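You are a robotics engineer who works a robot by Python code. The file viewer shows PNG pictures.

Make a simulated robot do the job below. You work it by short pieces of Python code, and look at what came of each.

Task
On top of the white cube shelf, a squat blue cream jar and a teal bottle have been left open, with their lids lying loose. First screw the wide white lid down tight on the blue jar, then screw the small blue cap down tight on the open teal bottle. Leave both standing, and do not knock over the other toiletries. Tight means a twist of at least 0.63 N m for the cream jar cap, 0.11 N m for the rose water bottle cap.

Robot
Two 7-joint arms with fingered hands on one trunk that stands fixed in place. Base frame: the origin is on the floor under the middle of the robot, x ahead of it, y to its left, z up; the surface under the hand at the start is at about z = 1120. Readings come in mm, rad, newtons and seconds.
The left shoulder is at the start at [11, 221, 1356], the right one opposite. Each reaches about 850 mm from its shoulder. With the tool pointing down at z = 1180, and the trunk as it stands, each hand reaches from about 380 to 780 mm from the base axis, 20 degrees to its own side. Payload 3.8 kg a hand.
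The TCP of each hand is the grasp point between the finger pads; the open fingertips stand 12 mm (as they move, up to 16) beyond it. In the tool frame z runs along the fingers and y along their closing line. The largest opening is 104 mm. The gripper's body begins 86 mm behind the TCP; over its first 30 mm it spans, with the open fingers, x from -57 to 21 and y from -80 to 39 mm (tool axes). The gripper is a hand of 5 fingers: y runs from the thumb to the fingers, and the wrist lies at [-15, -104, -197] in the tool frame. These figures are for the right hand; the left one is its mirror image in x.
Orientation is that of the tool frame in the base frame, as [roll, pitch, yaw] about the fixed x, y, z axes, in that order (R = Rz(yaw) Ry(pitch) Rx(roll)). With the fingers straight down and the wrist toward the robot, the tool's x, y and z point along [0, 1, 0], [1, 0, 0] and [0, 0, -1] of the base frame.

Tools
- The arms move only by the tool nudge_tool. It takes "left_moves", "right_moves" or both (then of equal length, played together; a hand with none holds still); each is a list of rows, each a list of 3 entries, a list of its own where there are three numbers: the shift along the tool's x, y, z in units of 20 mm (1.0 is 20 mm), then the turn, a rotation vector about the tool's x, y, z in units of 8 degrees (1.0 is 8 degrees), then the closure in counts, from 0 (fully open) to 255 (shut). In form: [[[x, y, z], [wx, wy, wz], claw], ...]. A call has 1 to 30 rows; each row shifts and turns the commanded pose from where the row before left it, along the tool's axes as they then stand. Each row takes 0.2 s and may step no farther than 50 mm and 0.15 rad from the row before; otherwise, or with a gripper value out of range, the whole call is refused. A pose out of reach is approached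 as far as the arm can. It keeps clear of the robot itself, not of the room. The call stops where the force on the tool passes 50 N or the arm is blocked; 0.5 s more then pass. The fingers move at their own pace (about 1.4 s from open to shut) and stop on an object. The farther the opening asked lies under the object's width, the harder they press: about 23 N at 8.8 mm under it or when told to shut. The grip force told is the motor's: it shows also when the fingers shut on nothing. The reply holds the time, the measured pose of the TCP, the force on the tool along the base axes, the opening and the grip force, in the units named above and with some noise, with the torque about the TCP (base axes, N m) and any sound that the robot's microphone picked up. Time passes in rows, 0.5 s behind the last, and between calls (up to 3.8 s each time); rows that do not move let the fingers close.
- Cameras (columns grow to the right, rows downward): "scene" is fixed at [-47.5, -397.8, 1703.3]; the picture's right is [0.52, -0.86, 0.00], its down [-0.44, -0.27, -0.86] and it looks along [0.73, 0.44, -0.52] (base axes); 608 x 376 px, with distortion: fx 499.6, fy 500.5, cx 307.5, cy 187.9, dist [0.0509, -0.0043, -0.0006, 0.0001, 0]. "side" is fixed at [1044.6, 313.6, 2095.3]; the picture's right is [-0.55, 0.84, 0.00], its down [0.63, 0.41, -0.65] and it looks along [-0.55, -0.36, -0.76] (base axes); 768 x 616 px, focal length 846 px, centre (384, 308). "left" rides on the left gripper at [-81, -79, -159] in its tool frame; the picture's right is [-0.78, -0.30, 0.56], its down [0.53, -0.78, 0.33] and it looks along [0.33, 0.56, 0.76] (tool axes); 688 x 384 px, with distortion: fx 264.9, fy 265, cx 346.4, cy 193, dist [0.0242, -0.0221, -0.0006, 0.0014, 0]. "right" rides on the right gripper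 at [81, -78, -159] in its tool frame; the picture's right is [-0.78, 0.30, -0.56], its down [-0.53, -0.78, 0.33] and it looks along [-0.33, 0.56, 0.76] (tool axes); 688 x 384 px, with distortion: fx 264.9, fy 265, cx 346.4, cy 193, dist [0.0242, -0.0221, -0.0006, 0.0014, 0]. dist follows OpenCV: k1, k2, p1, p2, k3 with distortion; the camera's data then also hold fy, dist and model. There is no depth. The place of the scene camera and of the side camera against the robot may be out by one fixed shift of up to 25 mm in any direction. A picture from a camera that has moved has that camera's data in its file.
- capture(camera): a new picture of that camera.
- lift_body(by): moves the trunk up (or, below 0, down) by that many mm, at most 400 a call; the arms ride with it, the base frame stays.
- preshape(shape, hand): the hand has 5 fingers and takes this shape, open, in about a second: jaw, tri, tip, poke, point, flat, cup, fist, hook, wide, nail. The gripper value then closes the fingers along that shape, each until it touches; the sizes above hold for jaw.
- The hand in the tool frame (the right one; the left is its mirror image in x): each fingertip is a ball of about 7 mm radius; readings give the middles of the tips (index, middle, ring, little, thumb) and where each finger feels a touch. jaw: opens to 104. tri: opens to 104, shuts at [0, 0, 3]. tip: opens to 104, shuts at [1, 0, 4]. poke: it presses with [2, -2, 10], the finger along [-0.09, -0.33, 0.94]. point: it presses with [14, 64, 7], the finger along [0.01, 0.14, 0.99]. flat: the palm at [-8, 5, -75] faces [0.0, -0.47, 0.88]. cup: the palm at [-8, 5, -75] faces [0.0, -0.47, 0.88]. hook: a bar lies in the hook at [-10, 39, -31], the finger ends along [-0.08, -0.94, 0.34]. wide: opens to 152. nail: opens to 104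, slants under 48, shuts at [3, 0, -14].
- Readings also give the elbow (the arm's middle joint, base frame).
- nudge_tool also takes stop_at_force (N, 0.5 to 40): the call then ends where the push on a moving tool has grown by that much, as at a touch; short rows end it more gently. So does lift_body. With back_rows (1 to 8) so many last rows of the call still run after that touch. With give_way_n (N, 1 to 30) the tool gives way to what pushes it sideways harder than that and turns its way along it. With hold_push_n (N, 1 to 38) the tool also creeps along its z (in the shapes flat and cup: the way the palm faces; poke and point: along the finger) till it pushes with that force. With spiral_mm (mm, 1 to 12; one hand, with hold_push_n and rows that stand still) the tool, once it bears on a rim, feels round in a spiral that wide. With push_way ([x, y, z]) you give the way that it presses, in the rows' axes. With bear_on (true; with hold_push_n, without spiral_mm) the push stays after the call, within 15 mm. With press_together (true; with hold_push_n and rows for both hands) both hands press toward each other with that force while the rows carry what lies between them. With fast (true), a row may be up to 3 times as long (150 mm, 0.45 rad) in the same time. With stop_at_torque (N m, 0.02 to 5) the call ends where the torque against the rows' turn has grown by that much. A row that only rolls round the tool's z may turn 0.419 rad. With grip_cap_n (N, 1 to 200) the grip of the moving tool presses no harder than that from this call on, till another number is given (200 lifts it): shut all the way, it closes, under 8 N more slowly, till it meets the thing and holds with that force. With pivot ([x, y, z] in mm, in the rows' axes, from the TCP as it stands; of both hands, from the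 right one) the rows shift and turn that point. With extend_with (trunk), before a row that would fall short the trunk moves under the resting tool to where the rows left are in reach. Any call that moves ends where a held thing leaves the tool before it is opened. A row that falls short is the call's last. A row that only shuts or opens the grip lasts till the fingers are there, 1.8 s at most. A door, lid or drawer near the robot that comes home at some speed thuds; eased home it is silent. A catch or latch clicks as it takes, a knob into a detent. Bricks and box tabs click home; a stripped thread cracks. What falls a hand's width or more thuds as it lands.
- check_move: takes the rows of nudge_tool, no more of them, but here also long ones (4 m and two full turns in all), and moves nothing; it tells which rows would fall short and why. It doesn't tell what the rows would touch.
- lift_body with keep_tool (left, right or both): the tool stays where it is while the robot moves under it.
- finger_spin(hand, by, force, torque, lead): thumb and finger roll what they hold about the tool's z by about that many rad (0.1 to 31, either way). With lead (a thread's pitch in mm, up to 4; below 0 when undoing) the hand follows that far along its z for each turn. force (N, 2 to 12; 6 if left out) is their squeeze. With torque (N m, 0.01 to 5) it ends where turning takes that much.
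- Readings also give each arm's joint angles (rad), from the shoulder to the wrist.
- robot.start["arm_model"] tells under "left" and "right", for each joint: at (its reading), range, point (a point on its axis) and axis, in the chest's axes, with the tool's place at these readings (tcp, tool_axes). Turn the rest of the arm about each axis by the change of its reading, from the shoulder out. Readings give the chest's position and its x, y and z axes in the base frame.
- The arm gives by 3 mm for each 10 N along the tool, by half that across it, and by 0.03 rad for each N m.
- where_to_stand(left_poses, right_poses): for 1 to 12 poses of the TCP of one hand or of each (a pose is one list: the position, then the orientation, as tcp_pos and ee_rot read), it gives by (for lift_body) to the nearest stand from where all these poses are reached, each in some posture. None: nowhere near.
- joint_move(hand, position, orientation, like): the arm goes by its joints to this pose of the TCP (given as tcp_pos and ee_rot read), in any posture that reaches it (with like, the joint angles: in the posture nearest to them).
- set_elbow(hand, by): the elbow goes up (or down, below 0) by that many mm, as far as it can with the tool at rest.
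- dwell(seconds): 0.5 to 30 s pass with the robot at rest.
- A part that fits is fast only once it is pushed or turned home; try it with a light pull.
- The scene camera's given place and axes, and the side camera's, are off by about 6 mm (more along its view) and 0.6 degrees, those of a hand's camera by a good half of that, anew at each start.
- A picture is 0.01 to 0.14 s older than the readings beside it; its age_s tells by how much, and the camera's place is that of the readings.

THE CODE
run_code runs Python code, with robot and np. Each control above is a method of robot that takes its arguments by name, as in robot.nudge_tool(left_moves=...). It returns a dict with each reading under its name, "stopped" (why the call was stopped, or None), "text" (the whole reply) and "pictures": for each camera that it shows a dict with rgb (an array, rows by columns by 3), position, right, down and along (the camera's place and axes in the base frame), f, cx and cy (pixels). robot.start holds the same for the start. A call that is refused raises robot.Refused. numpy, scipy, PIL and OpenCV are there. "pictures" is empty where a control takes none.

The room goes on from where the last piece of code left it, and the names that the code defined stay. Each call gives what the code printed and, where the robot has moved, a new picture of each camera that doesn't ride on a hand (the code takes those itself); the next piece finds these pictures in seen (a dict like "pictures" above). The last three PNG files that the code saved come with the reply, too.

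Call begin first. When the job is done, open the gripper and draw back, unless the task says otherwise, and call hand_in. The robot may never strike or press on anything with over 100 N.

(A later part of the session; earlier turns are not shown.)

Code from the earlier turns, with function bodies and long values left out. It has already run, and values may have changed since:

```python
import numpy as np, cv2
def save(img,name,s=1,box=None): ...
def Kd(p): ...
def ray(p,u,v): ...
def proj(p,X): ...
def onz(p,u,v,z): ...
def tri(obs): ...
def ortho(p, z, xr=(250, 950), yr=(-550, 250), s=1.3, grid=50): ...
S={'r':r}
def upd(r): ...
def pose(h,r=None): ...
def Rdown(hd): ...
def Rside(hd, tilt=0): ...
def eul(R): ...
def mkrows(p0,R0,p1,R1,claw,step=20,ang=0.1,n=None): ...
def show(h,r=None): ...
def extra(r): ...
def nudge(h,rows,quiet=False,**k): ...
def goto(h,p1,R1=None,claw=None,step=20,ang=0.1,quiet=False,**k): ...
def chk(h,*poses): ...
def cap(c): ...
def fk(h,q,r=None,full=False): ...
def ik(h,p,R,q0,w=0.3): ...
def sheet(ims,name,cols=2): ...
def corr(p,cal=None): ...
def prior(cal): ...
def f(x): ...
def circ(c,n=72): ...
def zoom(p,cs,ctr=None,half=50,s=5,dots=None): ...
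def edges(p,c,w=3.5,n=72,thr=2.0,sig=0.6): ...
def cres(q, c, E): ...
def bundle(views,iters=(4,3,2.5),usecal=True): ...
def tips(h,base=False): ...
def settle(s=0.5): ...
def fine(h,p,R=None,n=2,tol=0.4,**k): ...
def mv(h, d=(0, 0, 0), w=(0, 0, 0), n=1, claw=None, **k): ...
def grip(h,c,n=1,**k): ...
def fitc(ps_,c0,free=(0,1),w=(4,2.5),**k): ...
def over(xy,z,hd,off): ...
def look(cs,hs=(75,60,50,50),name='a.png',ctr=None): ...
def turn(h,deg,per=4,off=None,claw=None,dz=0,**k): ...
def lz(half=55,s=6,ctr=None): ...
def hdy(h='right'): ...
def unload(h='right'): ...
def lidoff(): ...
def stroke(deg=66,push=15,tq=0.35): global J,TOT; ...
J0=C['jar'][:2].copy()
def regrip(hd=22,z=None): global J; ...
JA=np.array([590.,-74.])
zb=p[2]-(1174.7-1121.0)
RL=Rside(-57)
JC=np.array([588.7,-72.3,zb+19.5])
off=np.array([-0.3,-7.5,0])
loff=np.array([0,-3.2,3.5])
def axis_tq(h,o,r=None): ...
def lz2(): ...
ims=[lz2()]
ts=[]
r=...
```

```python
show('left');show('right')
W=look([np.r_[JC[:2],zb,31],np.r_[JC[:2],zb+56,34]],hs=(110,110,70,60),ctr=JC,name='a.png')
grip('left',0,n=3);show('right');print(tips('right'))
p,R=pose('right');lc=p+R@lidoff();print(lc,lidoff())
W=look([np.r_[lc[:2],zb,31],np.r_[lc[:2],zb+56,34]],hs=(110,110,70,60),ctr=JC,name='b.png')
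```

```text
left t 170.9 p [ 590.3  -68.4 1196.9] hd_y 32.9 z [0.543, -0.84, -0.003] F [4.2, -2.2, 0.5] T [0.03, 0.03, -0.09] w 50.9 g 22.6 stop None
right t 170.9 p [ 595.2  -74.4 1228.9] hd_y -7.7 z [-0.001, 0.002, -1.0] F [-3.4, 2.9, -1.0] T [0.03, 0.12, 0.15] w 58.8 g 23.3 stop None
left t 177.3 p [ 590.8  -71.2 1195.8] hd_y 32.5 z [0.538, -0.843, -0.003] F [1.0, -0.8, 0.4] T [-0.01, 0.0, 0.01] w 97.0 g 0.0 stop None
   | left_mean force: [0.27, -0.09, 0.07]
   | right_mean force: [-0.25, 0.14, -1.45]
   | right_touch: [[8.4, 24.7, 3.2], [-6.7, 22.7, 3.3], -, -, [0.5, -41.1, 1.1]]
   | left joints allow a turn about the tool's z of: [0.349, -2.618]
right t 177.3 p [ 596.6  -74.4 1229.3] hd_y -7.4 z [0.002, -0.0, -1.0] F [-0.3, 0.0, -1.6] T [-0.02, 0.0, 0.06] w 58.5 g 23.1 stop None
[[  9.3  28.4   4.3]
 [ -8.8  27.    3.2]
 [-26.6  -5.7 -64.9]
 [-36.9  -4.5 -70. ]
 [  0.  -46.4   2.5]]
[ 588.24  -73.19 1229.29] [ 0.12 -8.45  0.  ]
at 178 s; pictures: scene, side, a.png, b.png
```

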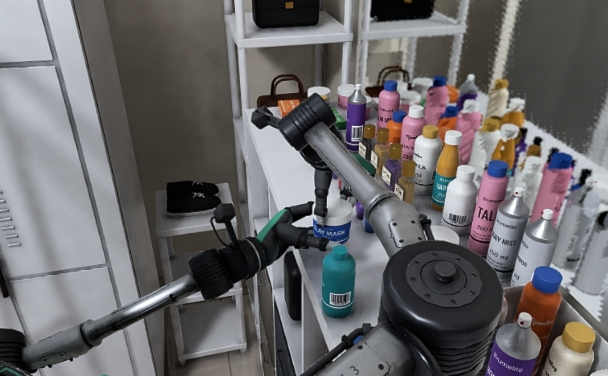

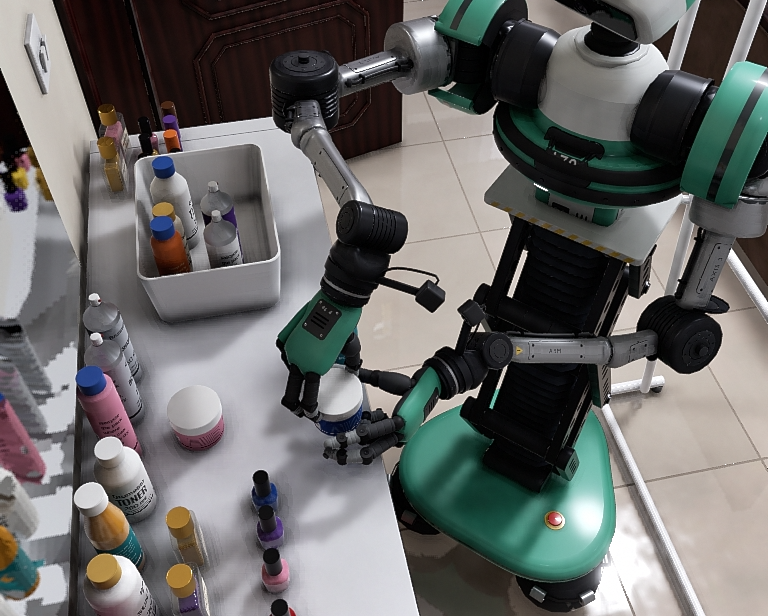

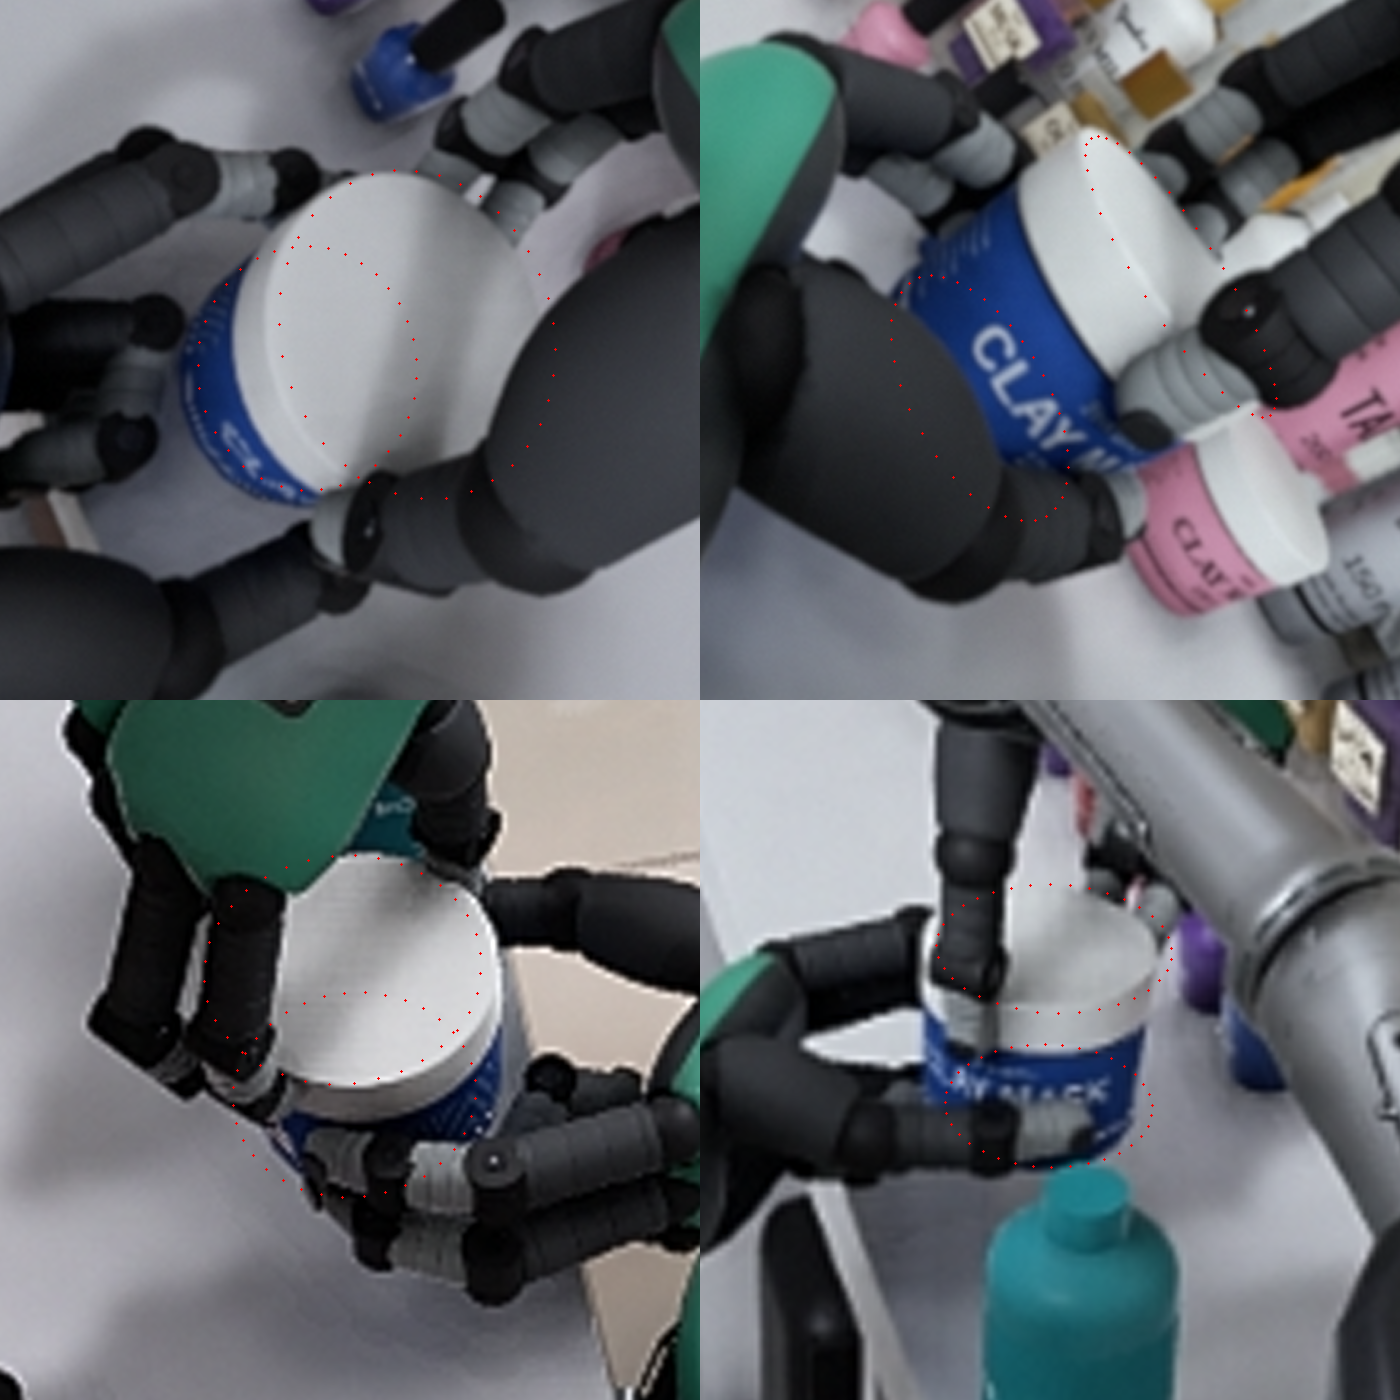

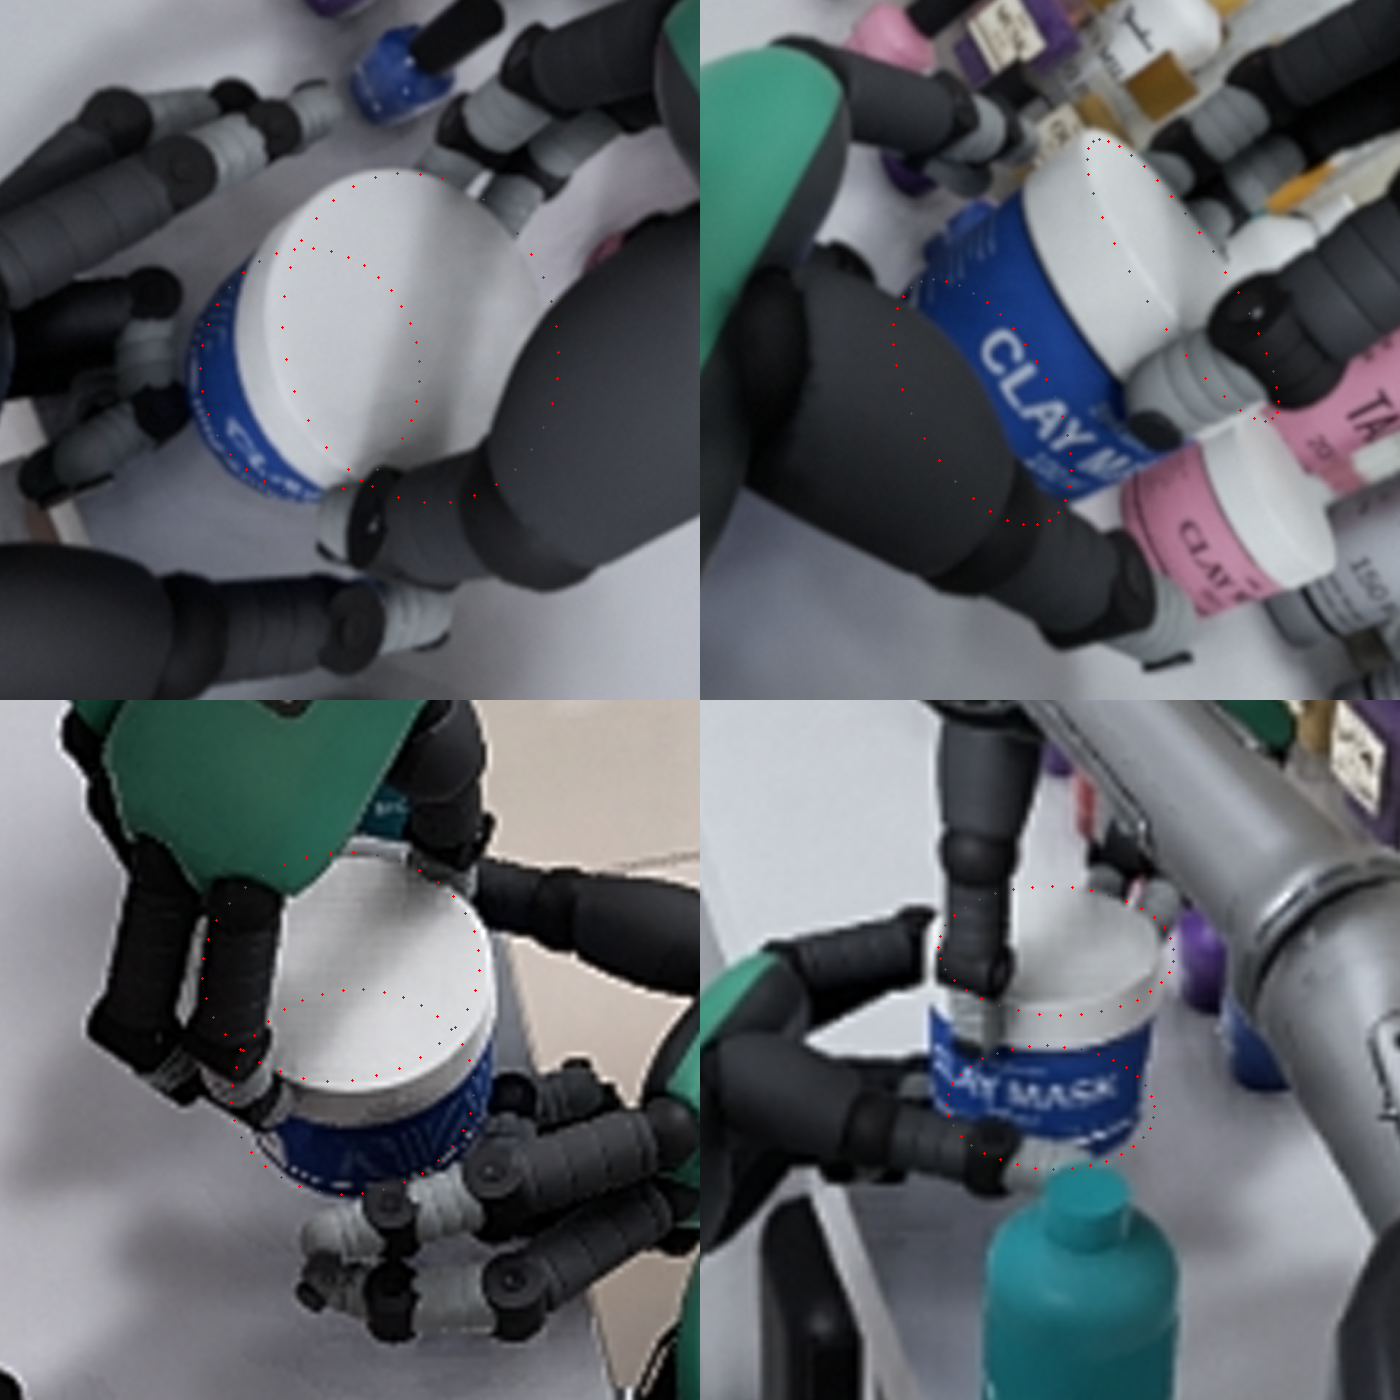

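```python
p,R=pose('left');goto('left',p-R[:,2]*95,step=10,stop_at_force=5)
off=np.array([4.0,-8.3,0])
goto('right',*over(J0+[2,0],1182,-7,off),step=6)
r=goto('right',*over(J0+[2,0],1168,-7,off),step=1,stop_at_force=3)
grip('right',30,n=3)
mv('right',(0,0,35),n=5);settle()
vs=[cap(c) for c in ['right','left','side','scene']]
c,Es,e=fitc(vs[:3],np.r_[J0+[2,0],1177,34.0],(0,1,2));print(c,e)
for v in vs: print(fitc([v],c,(0,1))[::2])
sheet([zoom(v,[c],half=h_,s=300/h_) for v,h_ in zip(vs,[75,70,50,50])],'a.png',2)
```

```text
left t 184.3 p [ 536.6    9.9 1197.2] hd_y 32.9 z [0.544, -0.839, 0.005] F [0.5, -0.6, 0.4] T [-0.02, -0.02, 0.0] w 97.0 g 0.0 stop None
   | right_touch: [[7.8, 24.7, 3.4], [-7.0, 22.5, 4.1], -, -, [0.5, -40.6, 0.9]]
   | left joints allow a turn about the tool's z of: [0.698, -2.443]
right t 186.6 p [ 595.6  -82.9 1181.5] hd_y -6.9 z [0.002, 0.001, -1.0] F [0.2, -0.9, -2.3] T [0.04, 0.01, 0.02] w 58.1 g 23.3 stop None
   | right_touch: [[7.6, 24.9, 3.2], [-7.6, 22.3, 3.3], -, -, [-0.2, -40.4, 1.3]]
   | right joints allow a turn about the tool's z of: [1.396, -0.698]
right t 188.9 p [ 595.7  -82.9 1175.1] hd_y -6.9 z [0.002, 0.001, -1.0] F [0.6, 0.3, -0.7] T [0.01, -0.03, 0.02] w 56.5 g 23.2 stop stopped in row 9 (right hand): the force on the tool changed by as much as was asked; the commanded pose now lies on the row's line, as far along as the tool got
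   | right_touch: [[8.5, 25.6, 3.6], [-7.2, 22.5, 3.5], -, -, [2.7, -40.8, 1.9]]
   | right joints allow a turn about the tool's z of: [1.396, -0.698]
   | stopped in row 9 (right hand): the force on the tool changed by as much as was asked; the commanded pose now lies on the row's line, as far along as the tool got
right t 190.8 p [ 595.8  -82.9 1174.7] hd_y -6.9 z [0.002, 0.001, -1.0] F [0.3, 0.4, -1.1] T [-0.01, 0.02, 0.01] w 93.3 g 0.0 stop None
   | left_mean force: [0.17, -0.03, 0.18]
   | right_mean force: [-0.06, 0.25, -0.19]
   | right joints allow a turn about the tool's z of: [1.396, -0.698]
right t 192.3 p [ 596.3  -82.6 1211.4] hd_y -6.9 z [0.002, 0.001, -1.0] F [0.0, 0.0, -0.7] T [0.0, 0.02, 0.0] w 93.0 g 0.0 stop None
   | right joints allow a turn about the tool's z of: [1.396, -0.698]
[ 588.39  -76.01 1179.73   34.  ] 0.3503150435727488
(array([ 588.46,  -76.06, 1179.73,   34.  ]), 0.27731801019957103)
(array([ 588.75,  -76.71, 1179.73,   34.  ]), 0.39585594868927476)
(array([ 588.33,  -75.59, 1179.73,   34.  ]), 0.24302539725641548)
(array([ 586.5 ,  -76.81, 1179.73,   34.  ]), 0.24116756331213127)
at 193 s; pictures: scene, side, a.png
```

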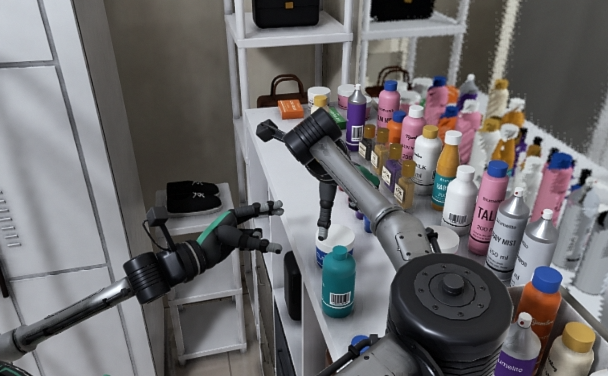

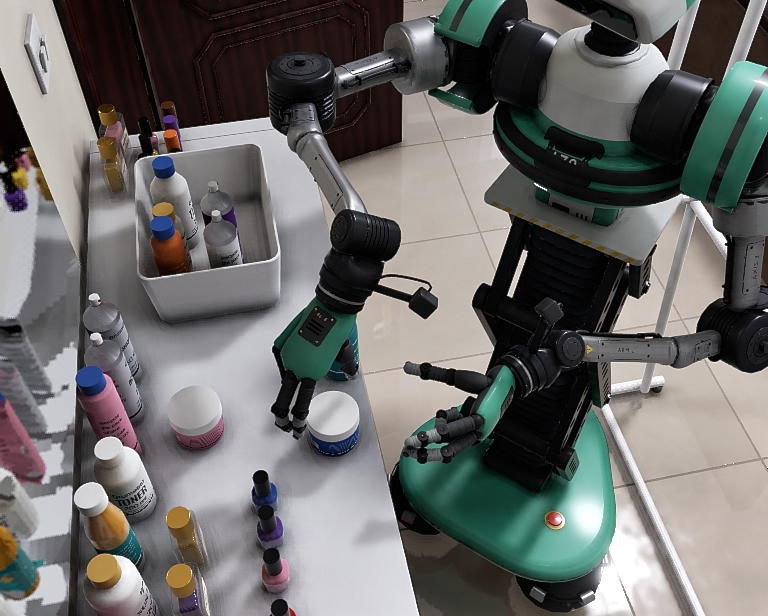

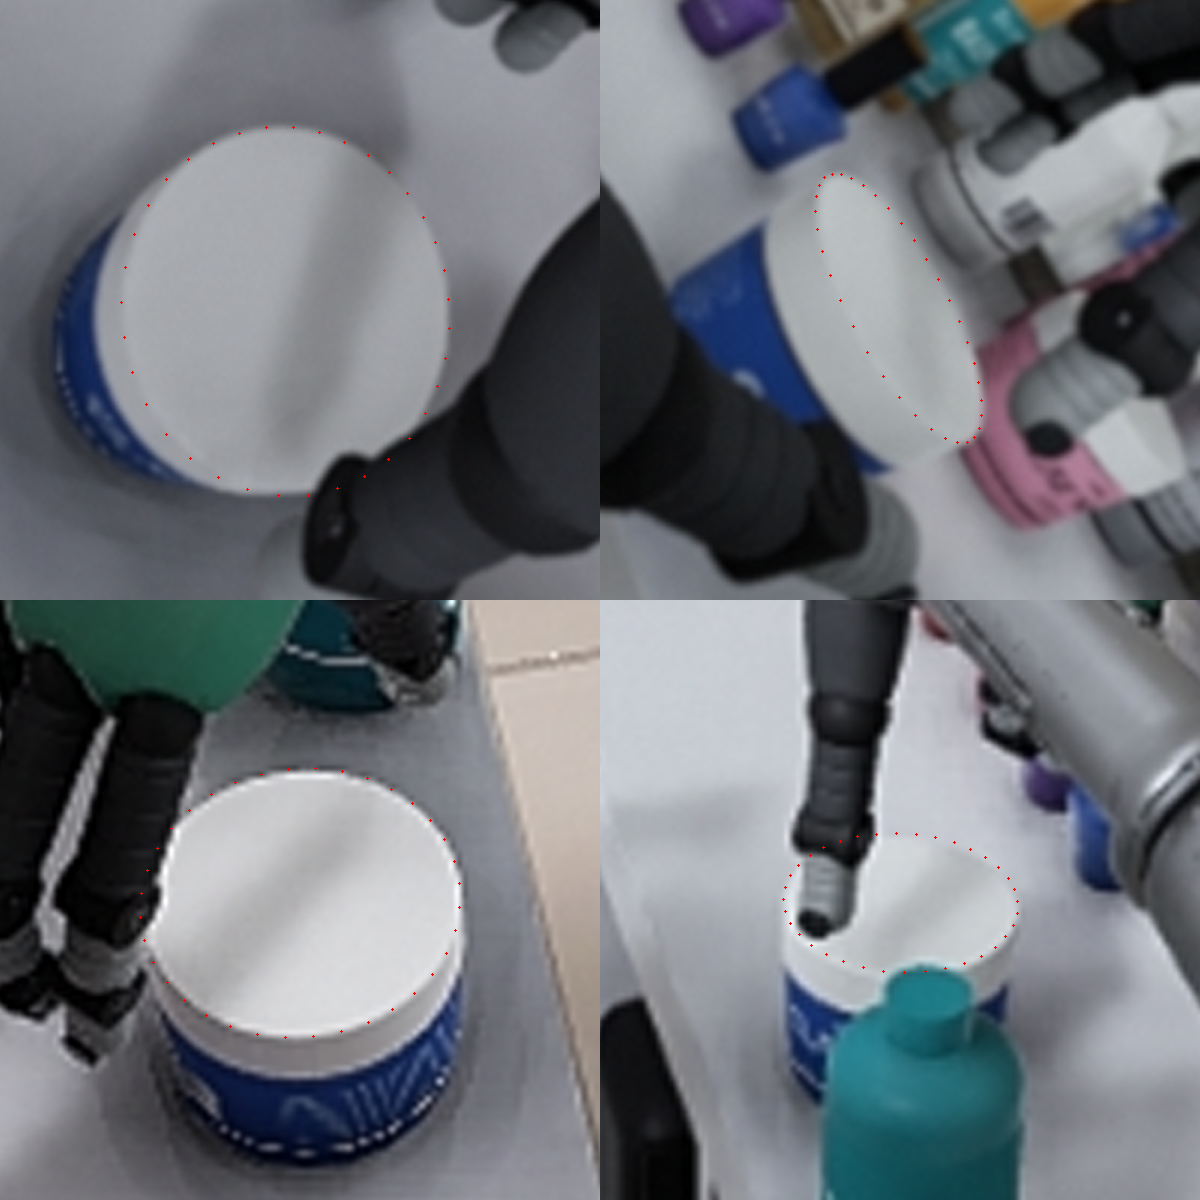

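```python
J=np.array([588.3,-76.1]);LO=np.array([0,-2.0,0])
goto('right',*over(J,1195,-15,LO),claw=45,step=5)
goto('right',*over(J,1176,-15,LO),step=3)
fine('right',*over(J,1176,-15,LO),n=2,tol=0.9)
grip('right',255,n=2,grip_cap_n=10,quiet=True);grip('right',255,n=3,grip_cap_n=200);z0=pose('right')[0][2]
goto('right',*over(JA,1230,-15,LO),step=6)
goto('right',*over(JA,1230,26,LO),ang=0.07)
settle();print(tips('right'),S['r']['right_joint angles'])
p,R=pose('right');zb=1121+p[2]-z0
vs=[cap(c) for c in ['right','left','side','scene']]
c0=np.r_[(p+R@LO)[:2],zb+58.7,34.0]
for v in vs: print(fitc([v],c0,(0,1))[::2])
c,Es,e=fitc(vs[:3],c0,(0,1));print(c,e,R.T@(c[:3]-p))
sheet([zoom(v,[c],half=h_,s=300/h_) for v,h_ in zip(vs,[85,80,50,50])],'a.png',2)
```

```text
right t 196.6 p [ 589.4  -77.1 1194.6] hd_y -14.9 z [-0.005, 0.0, -1.0] F [0.7, -0.7, 0.0] T [0.03, 0.01, -0.02] w 82.6 g 0.0 stop None
   | right joints allow a turn about the tool's z of: [1.222, -0.873]
right t 198.4 p [ 590.5  -75.2 1174.4] hd_y -14.9 z [-0.005, 0.0, -1.0] F [1.0, -0.1, 0.2] T [-0.01, 0.0, 0.05] w 82.7 g 0.1 stop None
   | right joints allow a turn about the tool's z of: [1.222, -0.873]
right t 199.8 p [ 588.9  -76.  1175.4] hd_y -14.8 z [-0.003, 0.002, -1.0] F [-1.0, 0.1, -0.1] T [0.01, -0.01, 0.01] w 82.7 g 0.0 stop None
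right t 202.3 p [ 589.   -75.9 1175.6] hd_y -14.8 z [-0.003, 0.002, -1.0] F [0.4, -0.3, 0.3] T [-0.01, -0.01, 0.04] w 56.9 g 23.1 stop None
   | left_mean force: [-0.11, 0.02, 0.02]
   | right_mean force: [-0.23, 0.8, 0.07]
   | right_touch: [[6.6, 33.0, 4.4], [-9.0, 32.7, 3.9], -, -, [-0.7, -33.0, 2.2]]
   | right joints allow a turn about the tool's z of: [1.222, -0.873]
right t 204.8 p [ 591.2  -74.6 1229.8] hd_y -14.9 z [-0.001, -0.005, -1.0] F [-0.4, -0.4, -2.0] T [0.0, -0.01, 0.01] w 56.3 g 22.7 stop None
   | right_touch: [[7.0, 33.0, 4.0], [-8.1, 32.7, 4.3], -, -, [-0.7, -32.8, 2.9]]
   | right joints allow a turn about the tool's z of: [1.222, -0.873]
right t 207.4 p [ 592.4  -73.2 1230.2] hd_y 25.7 z [-0.001, 0.008, -1.0] F [0.3, -0.2, -1.1] T [0.0, -0.01, 0.03] w 56.0 g 23.0 stop None
   | right_touch: [[8.1, 32.8, 4.9], [-7.7, 32.6, 4.1], -, -, [-2.1, -32.1, 2.7]]
   | right joints allow a turn about the tool's z of: [1.92, -0.175]
[[  7.5  35.3   4.8]
 [ -8.   36.6   4.1]
 [-25.4  -3.9 -65.2]
 [-36.2  -4.4 -70.1]
 [ -0.8 -38.    3.1]] [1.621, 0.586, -1.428, 1.44, -1.815, 1.147, -2.695]
(array([ 591.18,  -74.39, 1234.4 ,   34.  ]), 0.29698124707472073)
(array([ 593.29,  -75.14, 1234.4 ,   34.  ]), 0.32449847395937836)
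(array([ 591.66,  -74.39, 1234.4 ,   34.  ]), 0.34802864013275825)
(array([ 589.77,  -75.66, 1234.4 ,   34.  ]), 0.27019965528215734)
[ 591.38  -74.4  1234.4    34.  ] 0.40309695712511034 [-0.92 -1.47 -4.11]
at 209 s; pictures: scene, side, a.png
```

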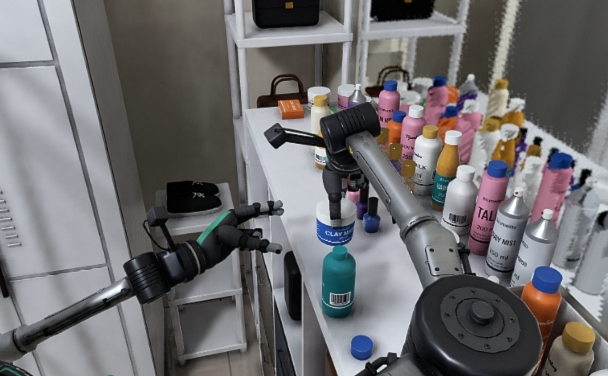

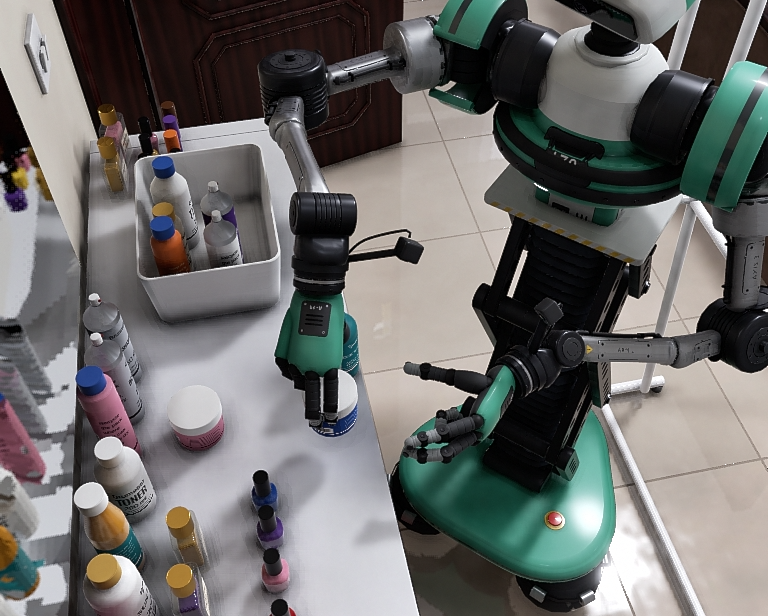

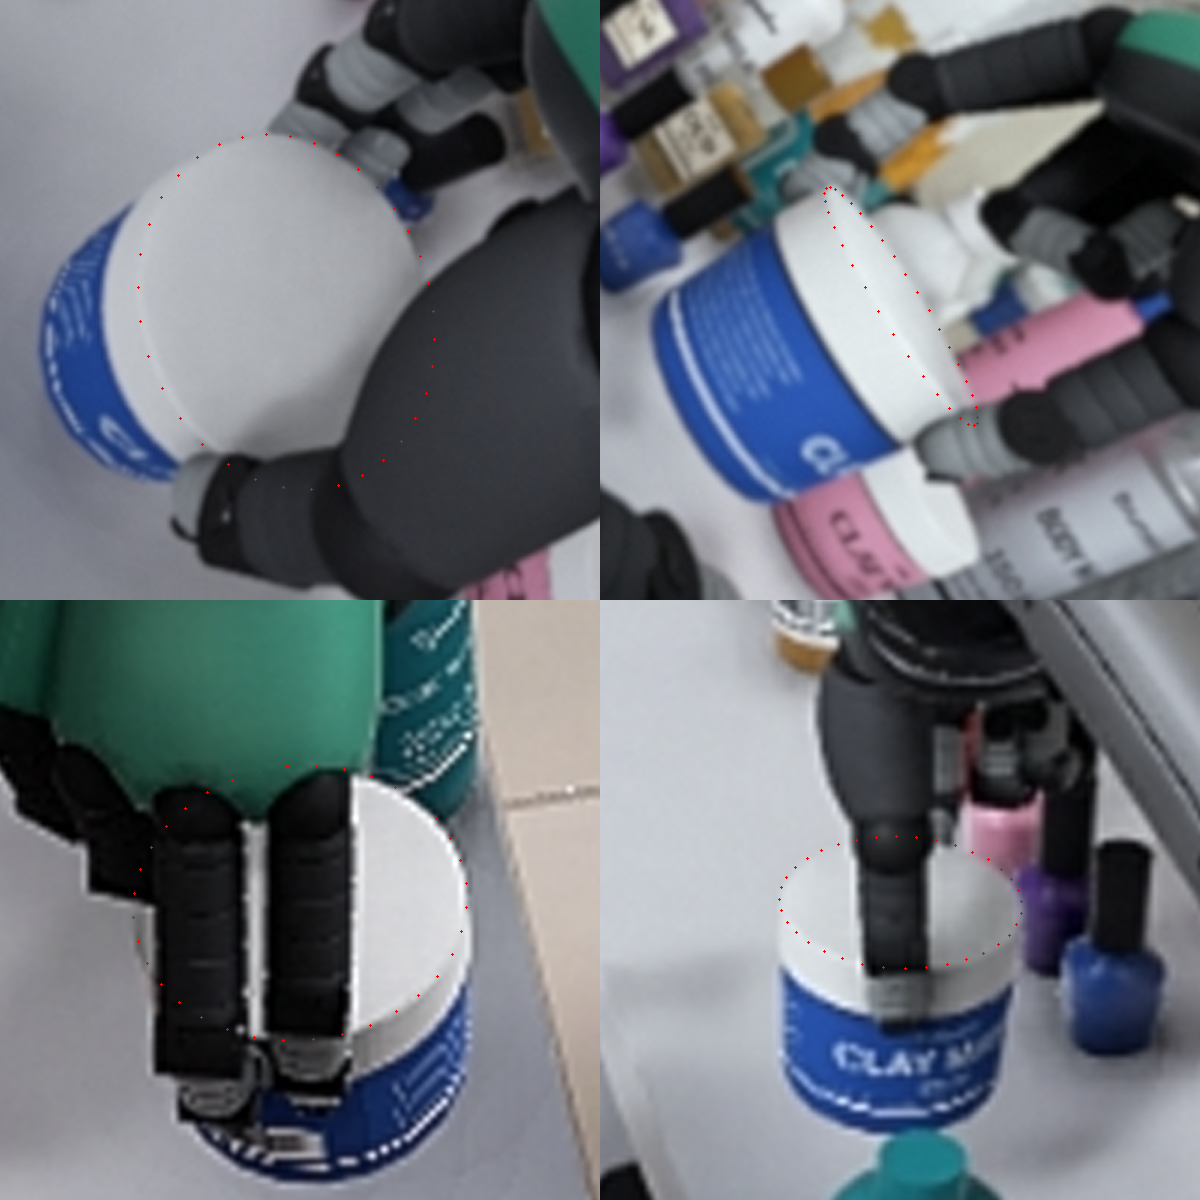

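```python
JC=np.array([591.8,-74.3,zb+20.5])
tgt=JC-RL@np.array([0,-1.5,5.5])
r=goto('left',tgt-RL[:,2]*25,RL,step=8,stop_at_force=3,quiet=True)
if not r['stopped']: r=goto('left',tgt,RL,step=3,stop_at_force=2.5)
fine('left',tgt,RL,n=1,tol=0.9);print(tgt)
grip('left',255,n=3,grip_cap_n=8);show('right')
grip('left',255,n=5,grip_cap_n=200);show('right');print(tips('left'),tips('right'))
W=look([np.r_[JC[:2],zb+58.7,34]],hs=(110,110,70,60),ctr=JC)
```

```text
left t 216.2 p [ 590.3  -69.5 1197.5] hd_y 33.0 z [0.545, -0.838, -0.004] F [0.1, 0.3, 0.1] T [-0.01, -0.02, 0.04] w 97.0 g 0.0 stop None
   | right_touch: [[8.4, 32.7, 4.4], [-8.0, 33.5, 3.4], -, -, [-0.2, -32.3, 1.5]]
   | left joints allow a turn about the tool's z of: [0.349, -2.618]
left t 216.9 p [ 589.6  -68.7 1195.1] hd_y 33.0 z [0.545, -0.838, -0.005] F [-0.5, -0.2, 0.4] T [0.0, 0.03, 0.0] w 97.0 g 0.0 stop None
[ 590.06  -68.87 1196.2 ]
left t 219.3 p [ 589.7  -68.7 1195.1] hd_y 33.0 z [0.545, -0.838, -0.005] F [1.1, 0.0, 0.3] T [-0.02, 0.05, 0.03] w 57.9 g 8.1 stop None
   | left_mean force: [0.23, 0.2, -0.08]
   | left_touch: [[-9.0, 30.8, 3.3], [8.1, 29.8, 4.4], -, -, [-0.1, -32.7, 2.7]]
   | right_mean force: [-0.15, 0.07, -1.62]
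   | right_touch: [[8.3, 32.2, 4.4], [-7.6, 32.3, 4.2], -, -, [-1.1, -34.6, 1.7]]
   | left joints allow a turn about the tool's z of: [0.349, -2.618]
right t 219.3 p [ 592.3  -72.9 1230.4] hd_y 25.6 z [-0.001, 0.008, -1.0] F [-1.1, -1.4, -0.7] T [-0.01, 0.02, -0.01] w 54.0 g 22.9 stop None
left t 220.8 p [ 589.8  -68.7 1195.1] hd_y 33.0 z [0.545, -0.838, -0.005] F [1.2, 0.3, 0.7] T [-0.01, 0.03, 0.0] w 54.1 g 23.3 stop None
   | left_mean force: [0.43, 0.27, 0.06]
   | left_touch: [[-8.7, 30.9, 3.9], [8.1, 29.7, 3.4], -, -, [0.3, -32.2, 4.8]]
   | right_mean force: [-0.69, -0.14, -1.46]
   | right_touch: [[8.2, 32.9, 3.7], [-7.3, 32.8, 3.5], -, -, [-1.9, -32.5, 2.3]]
   | left joints allow a turn about the tool's z of: [0.349, -2.618]
right t 220.8 p [ 592.3  -73.  1230.5] hd_y 25.6 z [-0.001, 0.008, -1.0] F [-0.9, -1.2, -0.6] T [-0.04, 0.01, 0.03] w 54.0 g 23.4 stop None
[[ -9.1  34.7   4.7]
 [  8.3  34.1   4.1]
 [ 25.6  -4.3 -64.6]
 [ 37.9  -5.5 -70.3]
 [  0.1 -37.5   3.9]] [[  9.1  35.9   4.1]
 [ -8.6  37.    3.9]
 [-25.4  -3.9 -65.2]
 [-36.2  -4.4 -70.1]
 [ -0.4 -37.9   2.4]]
at 221 s; pictures: scene, side, a.png
```

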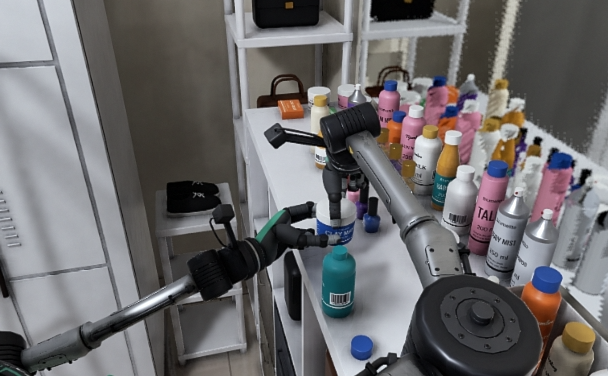

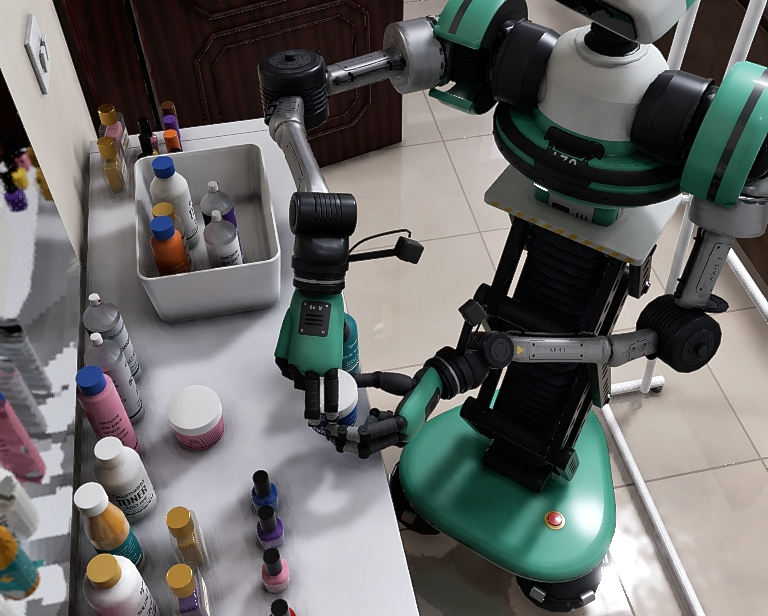

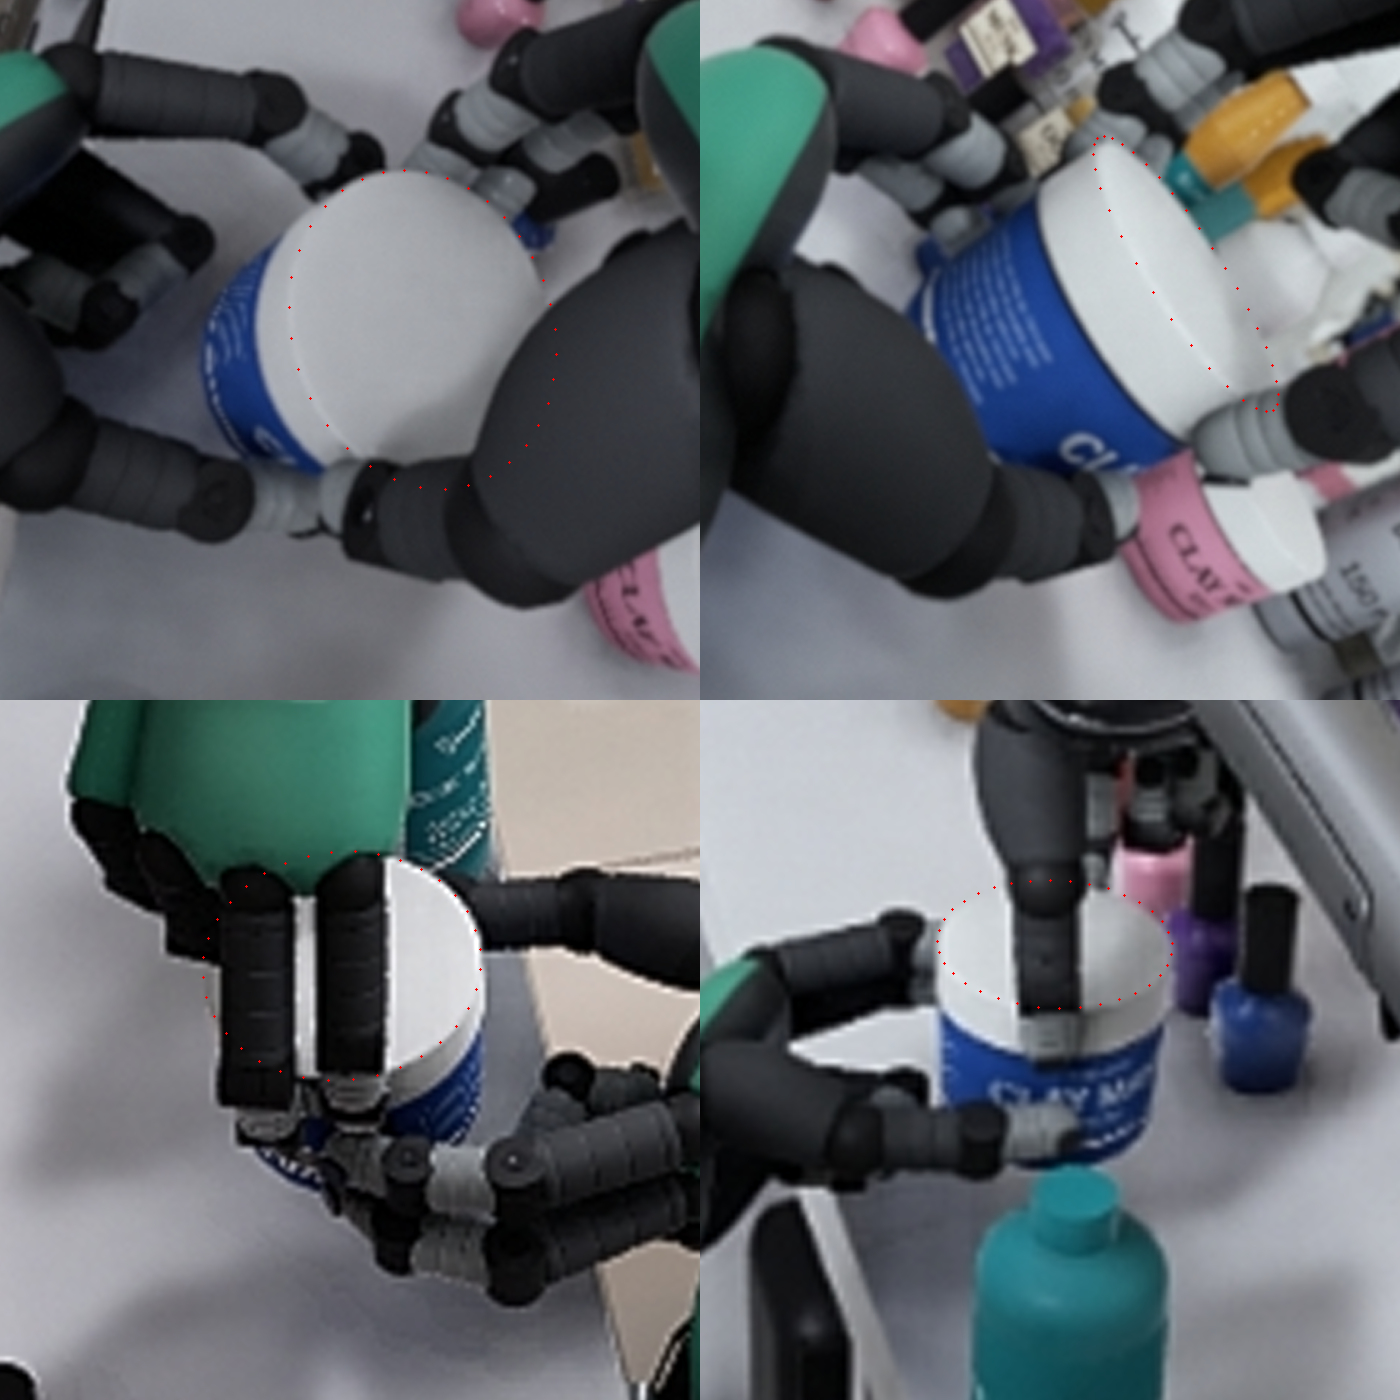

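```python
off=np.array([-0.7,-1.0,0]);loff=np.array([0,-1.3,5.5])
ims=[lz2()]
def rep():
    r=S['r'];tr,tl=axis_tq('right',off),axis_tq('left',loff)
    print('t',r['t'],'hd %.1f  Tr %.2f Tl %.2f'%(hdy(),tr,tl),r['right_ft_force'],r['stopped']);
    for l in r['text'].splitlines():
        if any(k in l.lower() for k in('sound','heard','crack','click')): print(l)
    return (tr-tl)/2
turn('right',8,per=2,off=off,quiet=True,stop_at_torque=0.7);tq=rep()
for i in range(5):
    r=turn('right',4 if tq<0.6 else 3,per=2,off=off,quiet=True,stop_at_torque=max(0.1,0.88-tq));t2=rep()
    if t2>0.78 or r['stopped'] or t2<tq-0.05: break
    tq=t2
extra(S['r']);ims.append(lz2());sheet(ims,'a.png',2)
```

```text
t 222.1 hd 18.6  Tr 0.45 Tl -0.44 [0.7, 0.2, -0.6] None
t 223.0 hd 14.3  Tr 0.42 Tl -0.47 [2.3, -1.2, -0.2] None
t 223.9 hd 10.6  Tr 0.54 Tl -0.51 [2.2, -1.0, 0.8] None
t 224.8 hd 6.5  Tr 0.32 Tl -0.37 [5.1, -3.9, 1.4] None
   | left_touch: [[-7.7, 30.0, 5.3], [8.2, 28.0, 5.1], -, -, [0.0, -30.9, 4.1]]
   | right_touch: [[7.3, 32.7, 4.2], [-8.0, 33.5, 4.2], -, -, [1.4, -33.1, 1.6]]
   | right joints allow a turn about the tool's z of: [1.571, -0.524]
at 225 s; pictures: scene, side, a.png
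```

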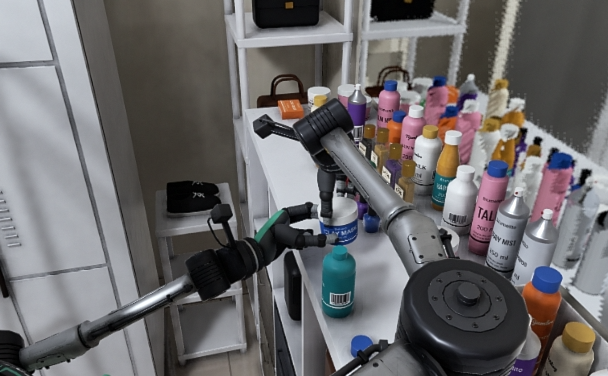

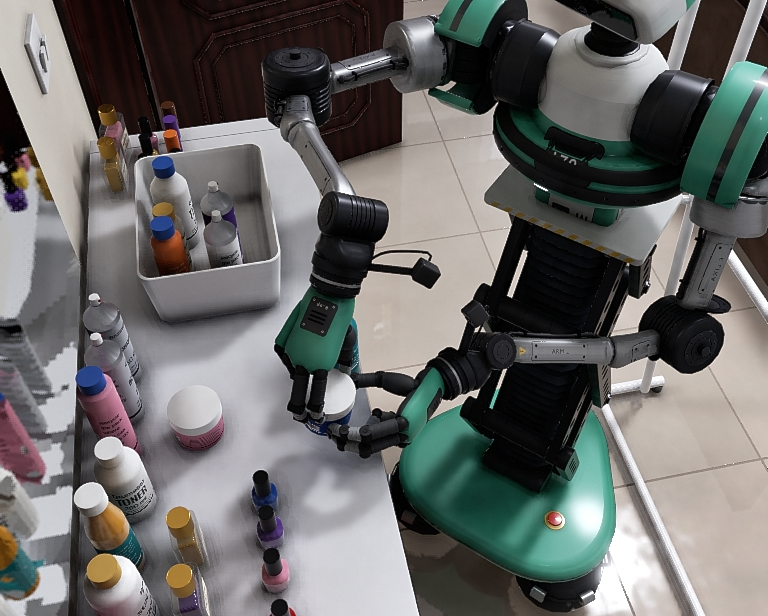

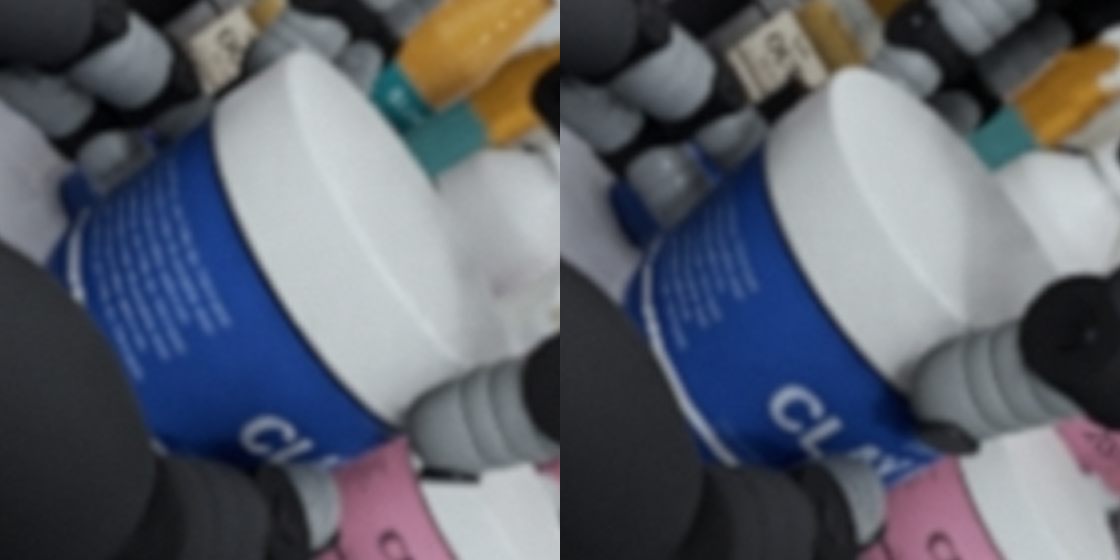

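```python
grip('left',0,n=3);show('right');print(tips('right'))
W=look([np.r_[JC[:2],zb+58.7,34],np.r_[JC[:2],zb,31]],hs=(130,110,70,60),ctr=JC)
p,R=pose('left');goto('left',p-R[:,2]*95,step=10,stop_at_force=5)
upd(robot.preshape(shape='jaw',hand='left'));settle(1);print(tips('left'))
```

```text
left t 227.3 p [ 588.2  -67.1 1194.5] hd_y 32.5 z [0.538, -0.843, -0.002] F [-0.9, 0.5, -1.5] T [0.02, 0.02, -0.03] w 103.8 g 0.0 stop None
   | left_mean force: [-0.91, 0.82, -0.38]
   | right_mean force: [0.86, -0.91, -1.18]
   | right_touch: [[6.8, 32.7, 4.6], [-8.6, 33.7, 4.0], -, -, [-2.0, -33.2, 2.1]]
   | left joints allow a turn about the tool's z of: [0.524, -2.618]
right t 227.3 p [ 591.9  -73.4 1229.5] hd_y 6.0 z [0.005, 0.006, -1.0] F [-0.6, -1.0, -2.4] T [0.01, 0.0, 0.0] w 53.7 g 23.0 stop None
[[  7.9  36.3   3.3]
 [ -8.9  37.5   3.8]
 [-25.4  -3.9 -65.2]
 [-36.2  -4.4 -70.1]
 [ -1.9 -38.1   2.8]]
left t 231.7 p [ 537.9   11.4 1197.8] hd_y 33.2 z [0.548, -0.837, -0.004] F [-0.5, 0.2, -0.3] T [-0.01, 0.04, 0.01] w 103.8 g 0.1 stop None
   | right_touch: [[6.9, 32.1, 3.8], [-7.7, 33.4, 4.5], -, -, [-1.8, -33.1, 2.7]]
   | left joints allow a turn about the tool's z of: [0.698, -2.443]
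[[ -6.1  58.6   3.3]
 [ 11.1  60.    3.7]
 [ 27.   59.5   0.4]
 [ 42.5  54.2 -18.1]
 [ -0.3 -60.3   1.9]]
at 234 s; pictures: scene, side, a.png
```

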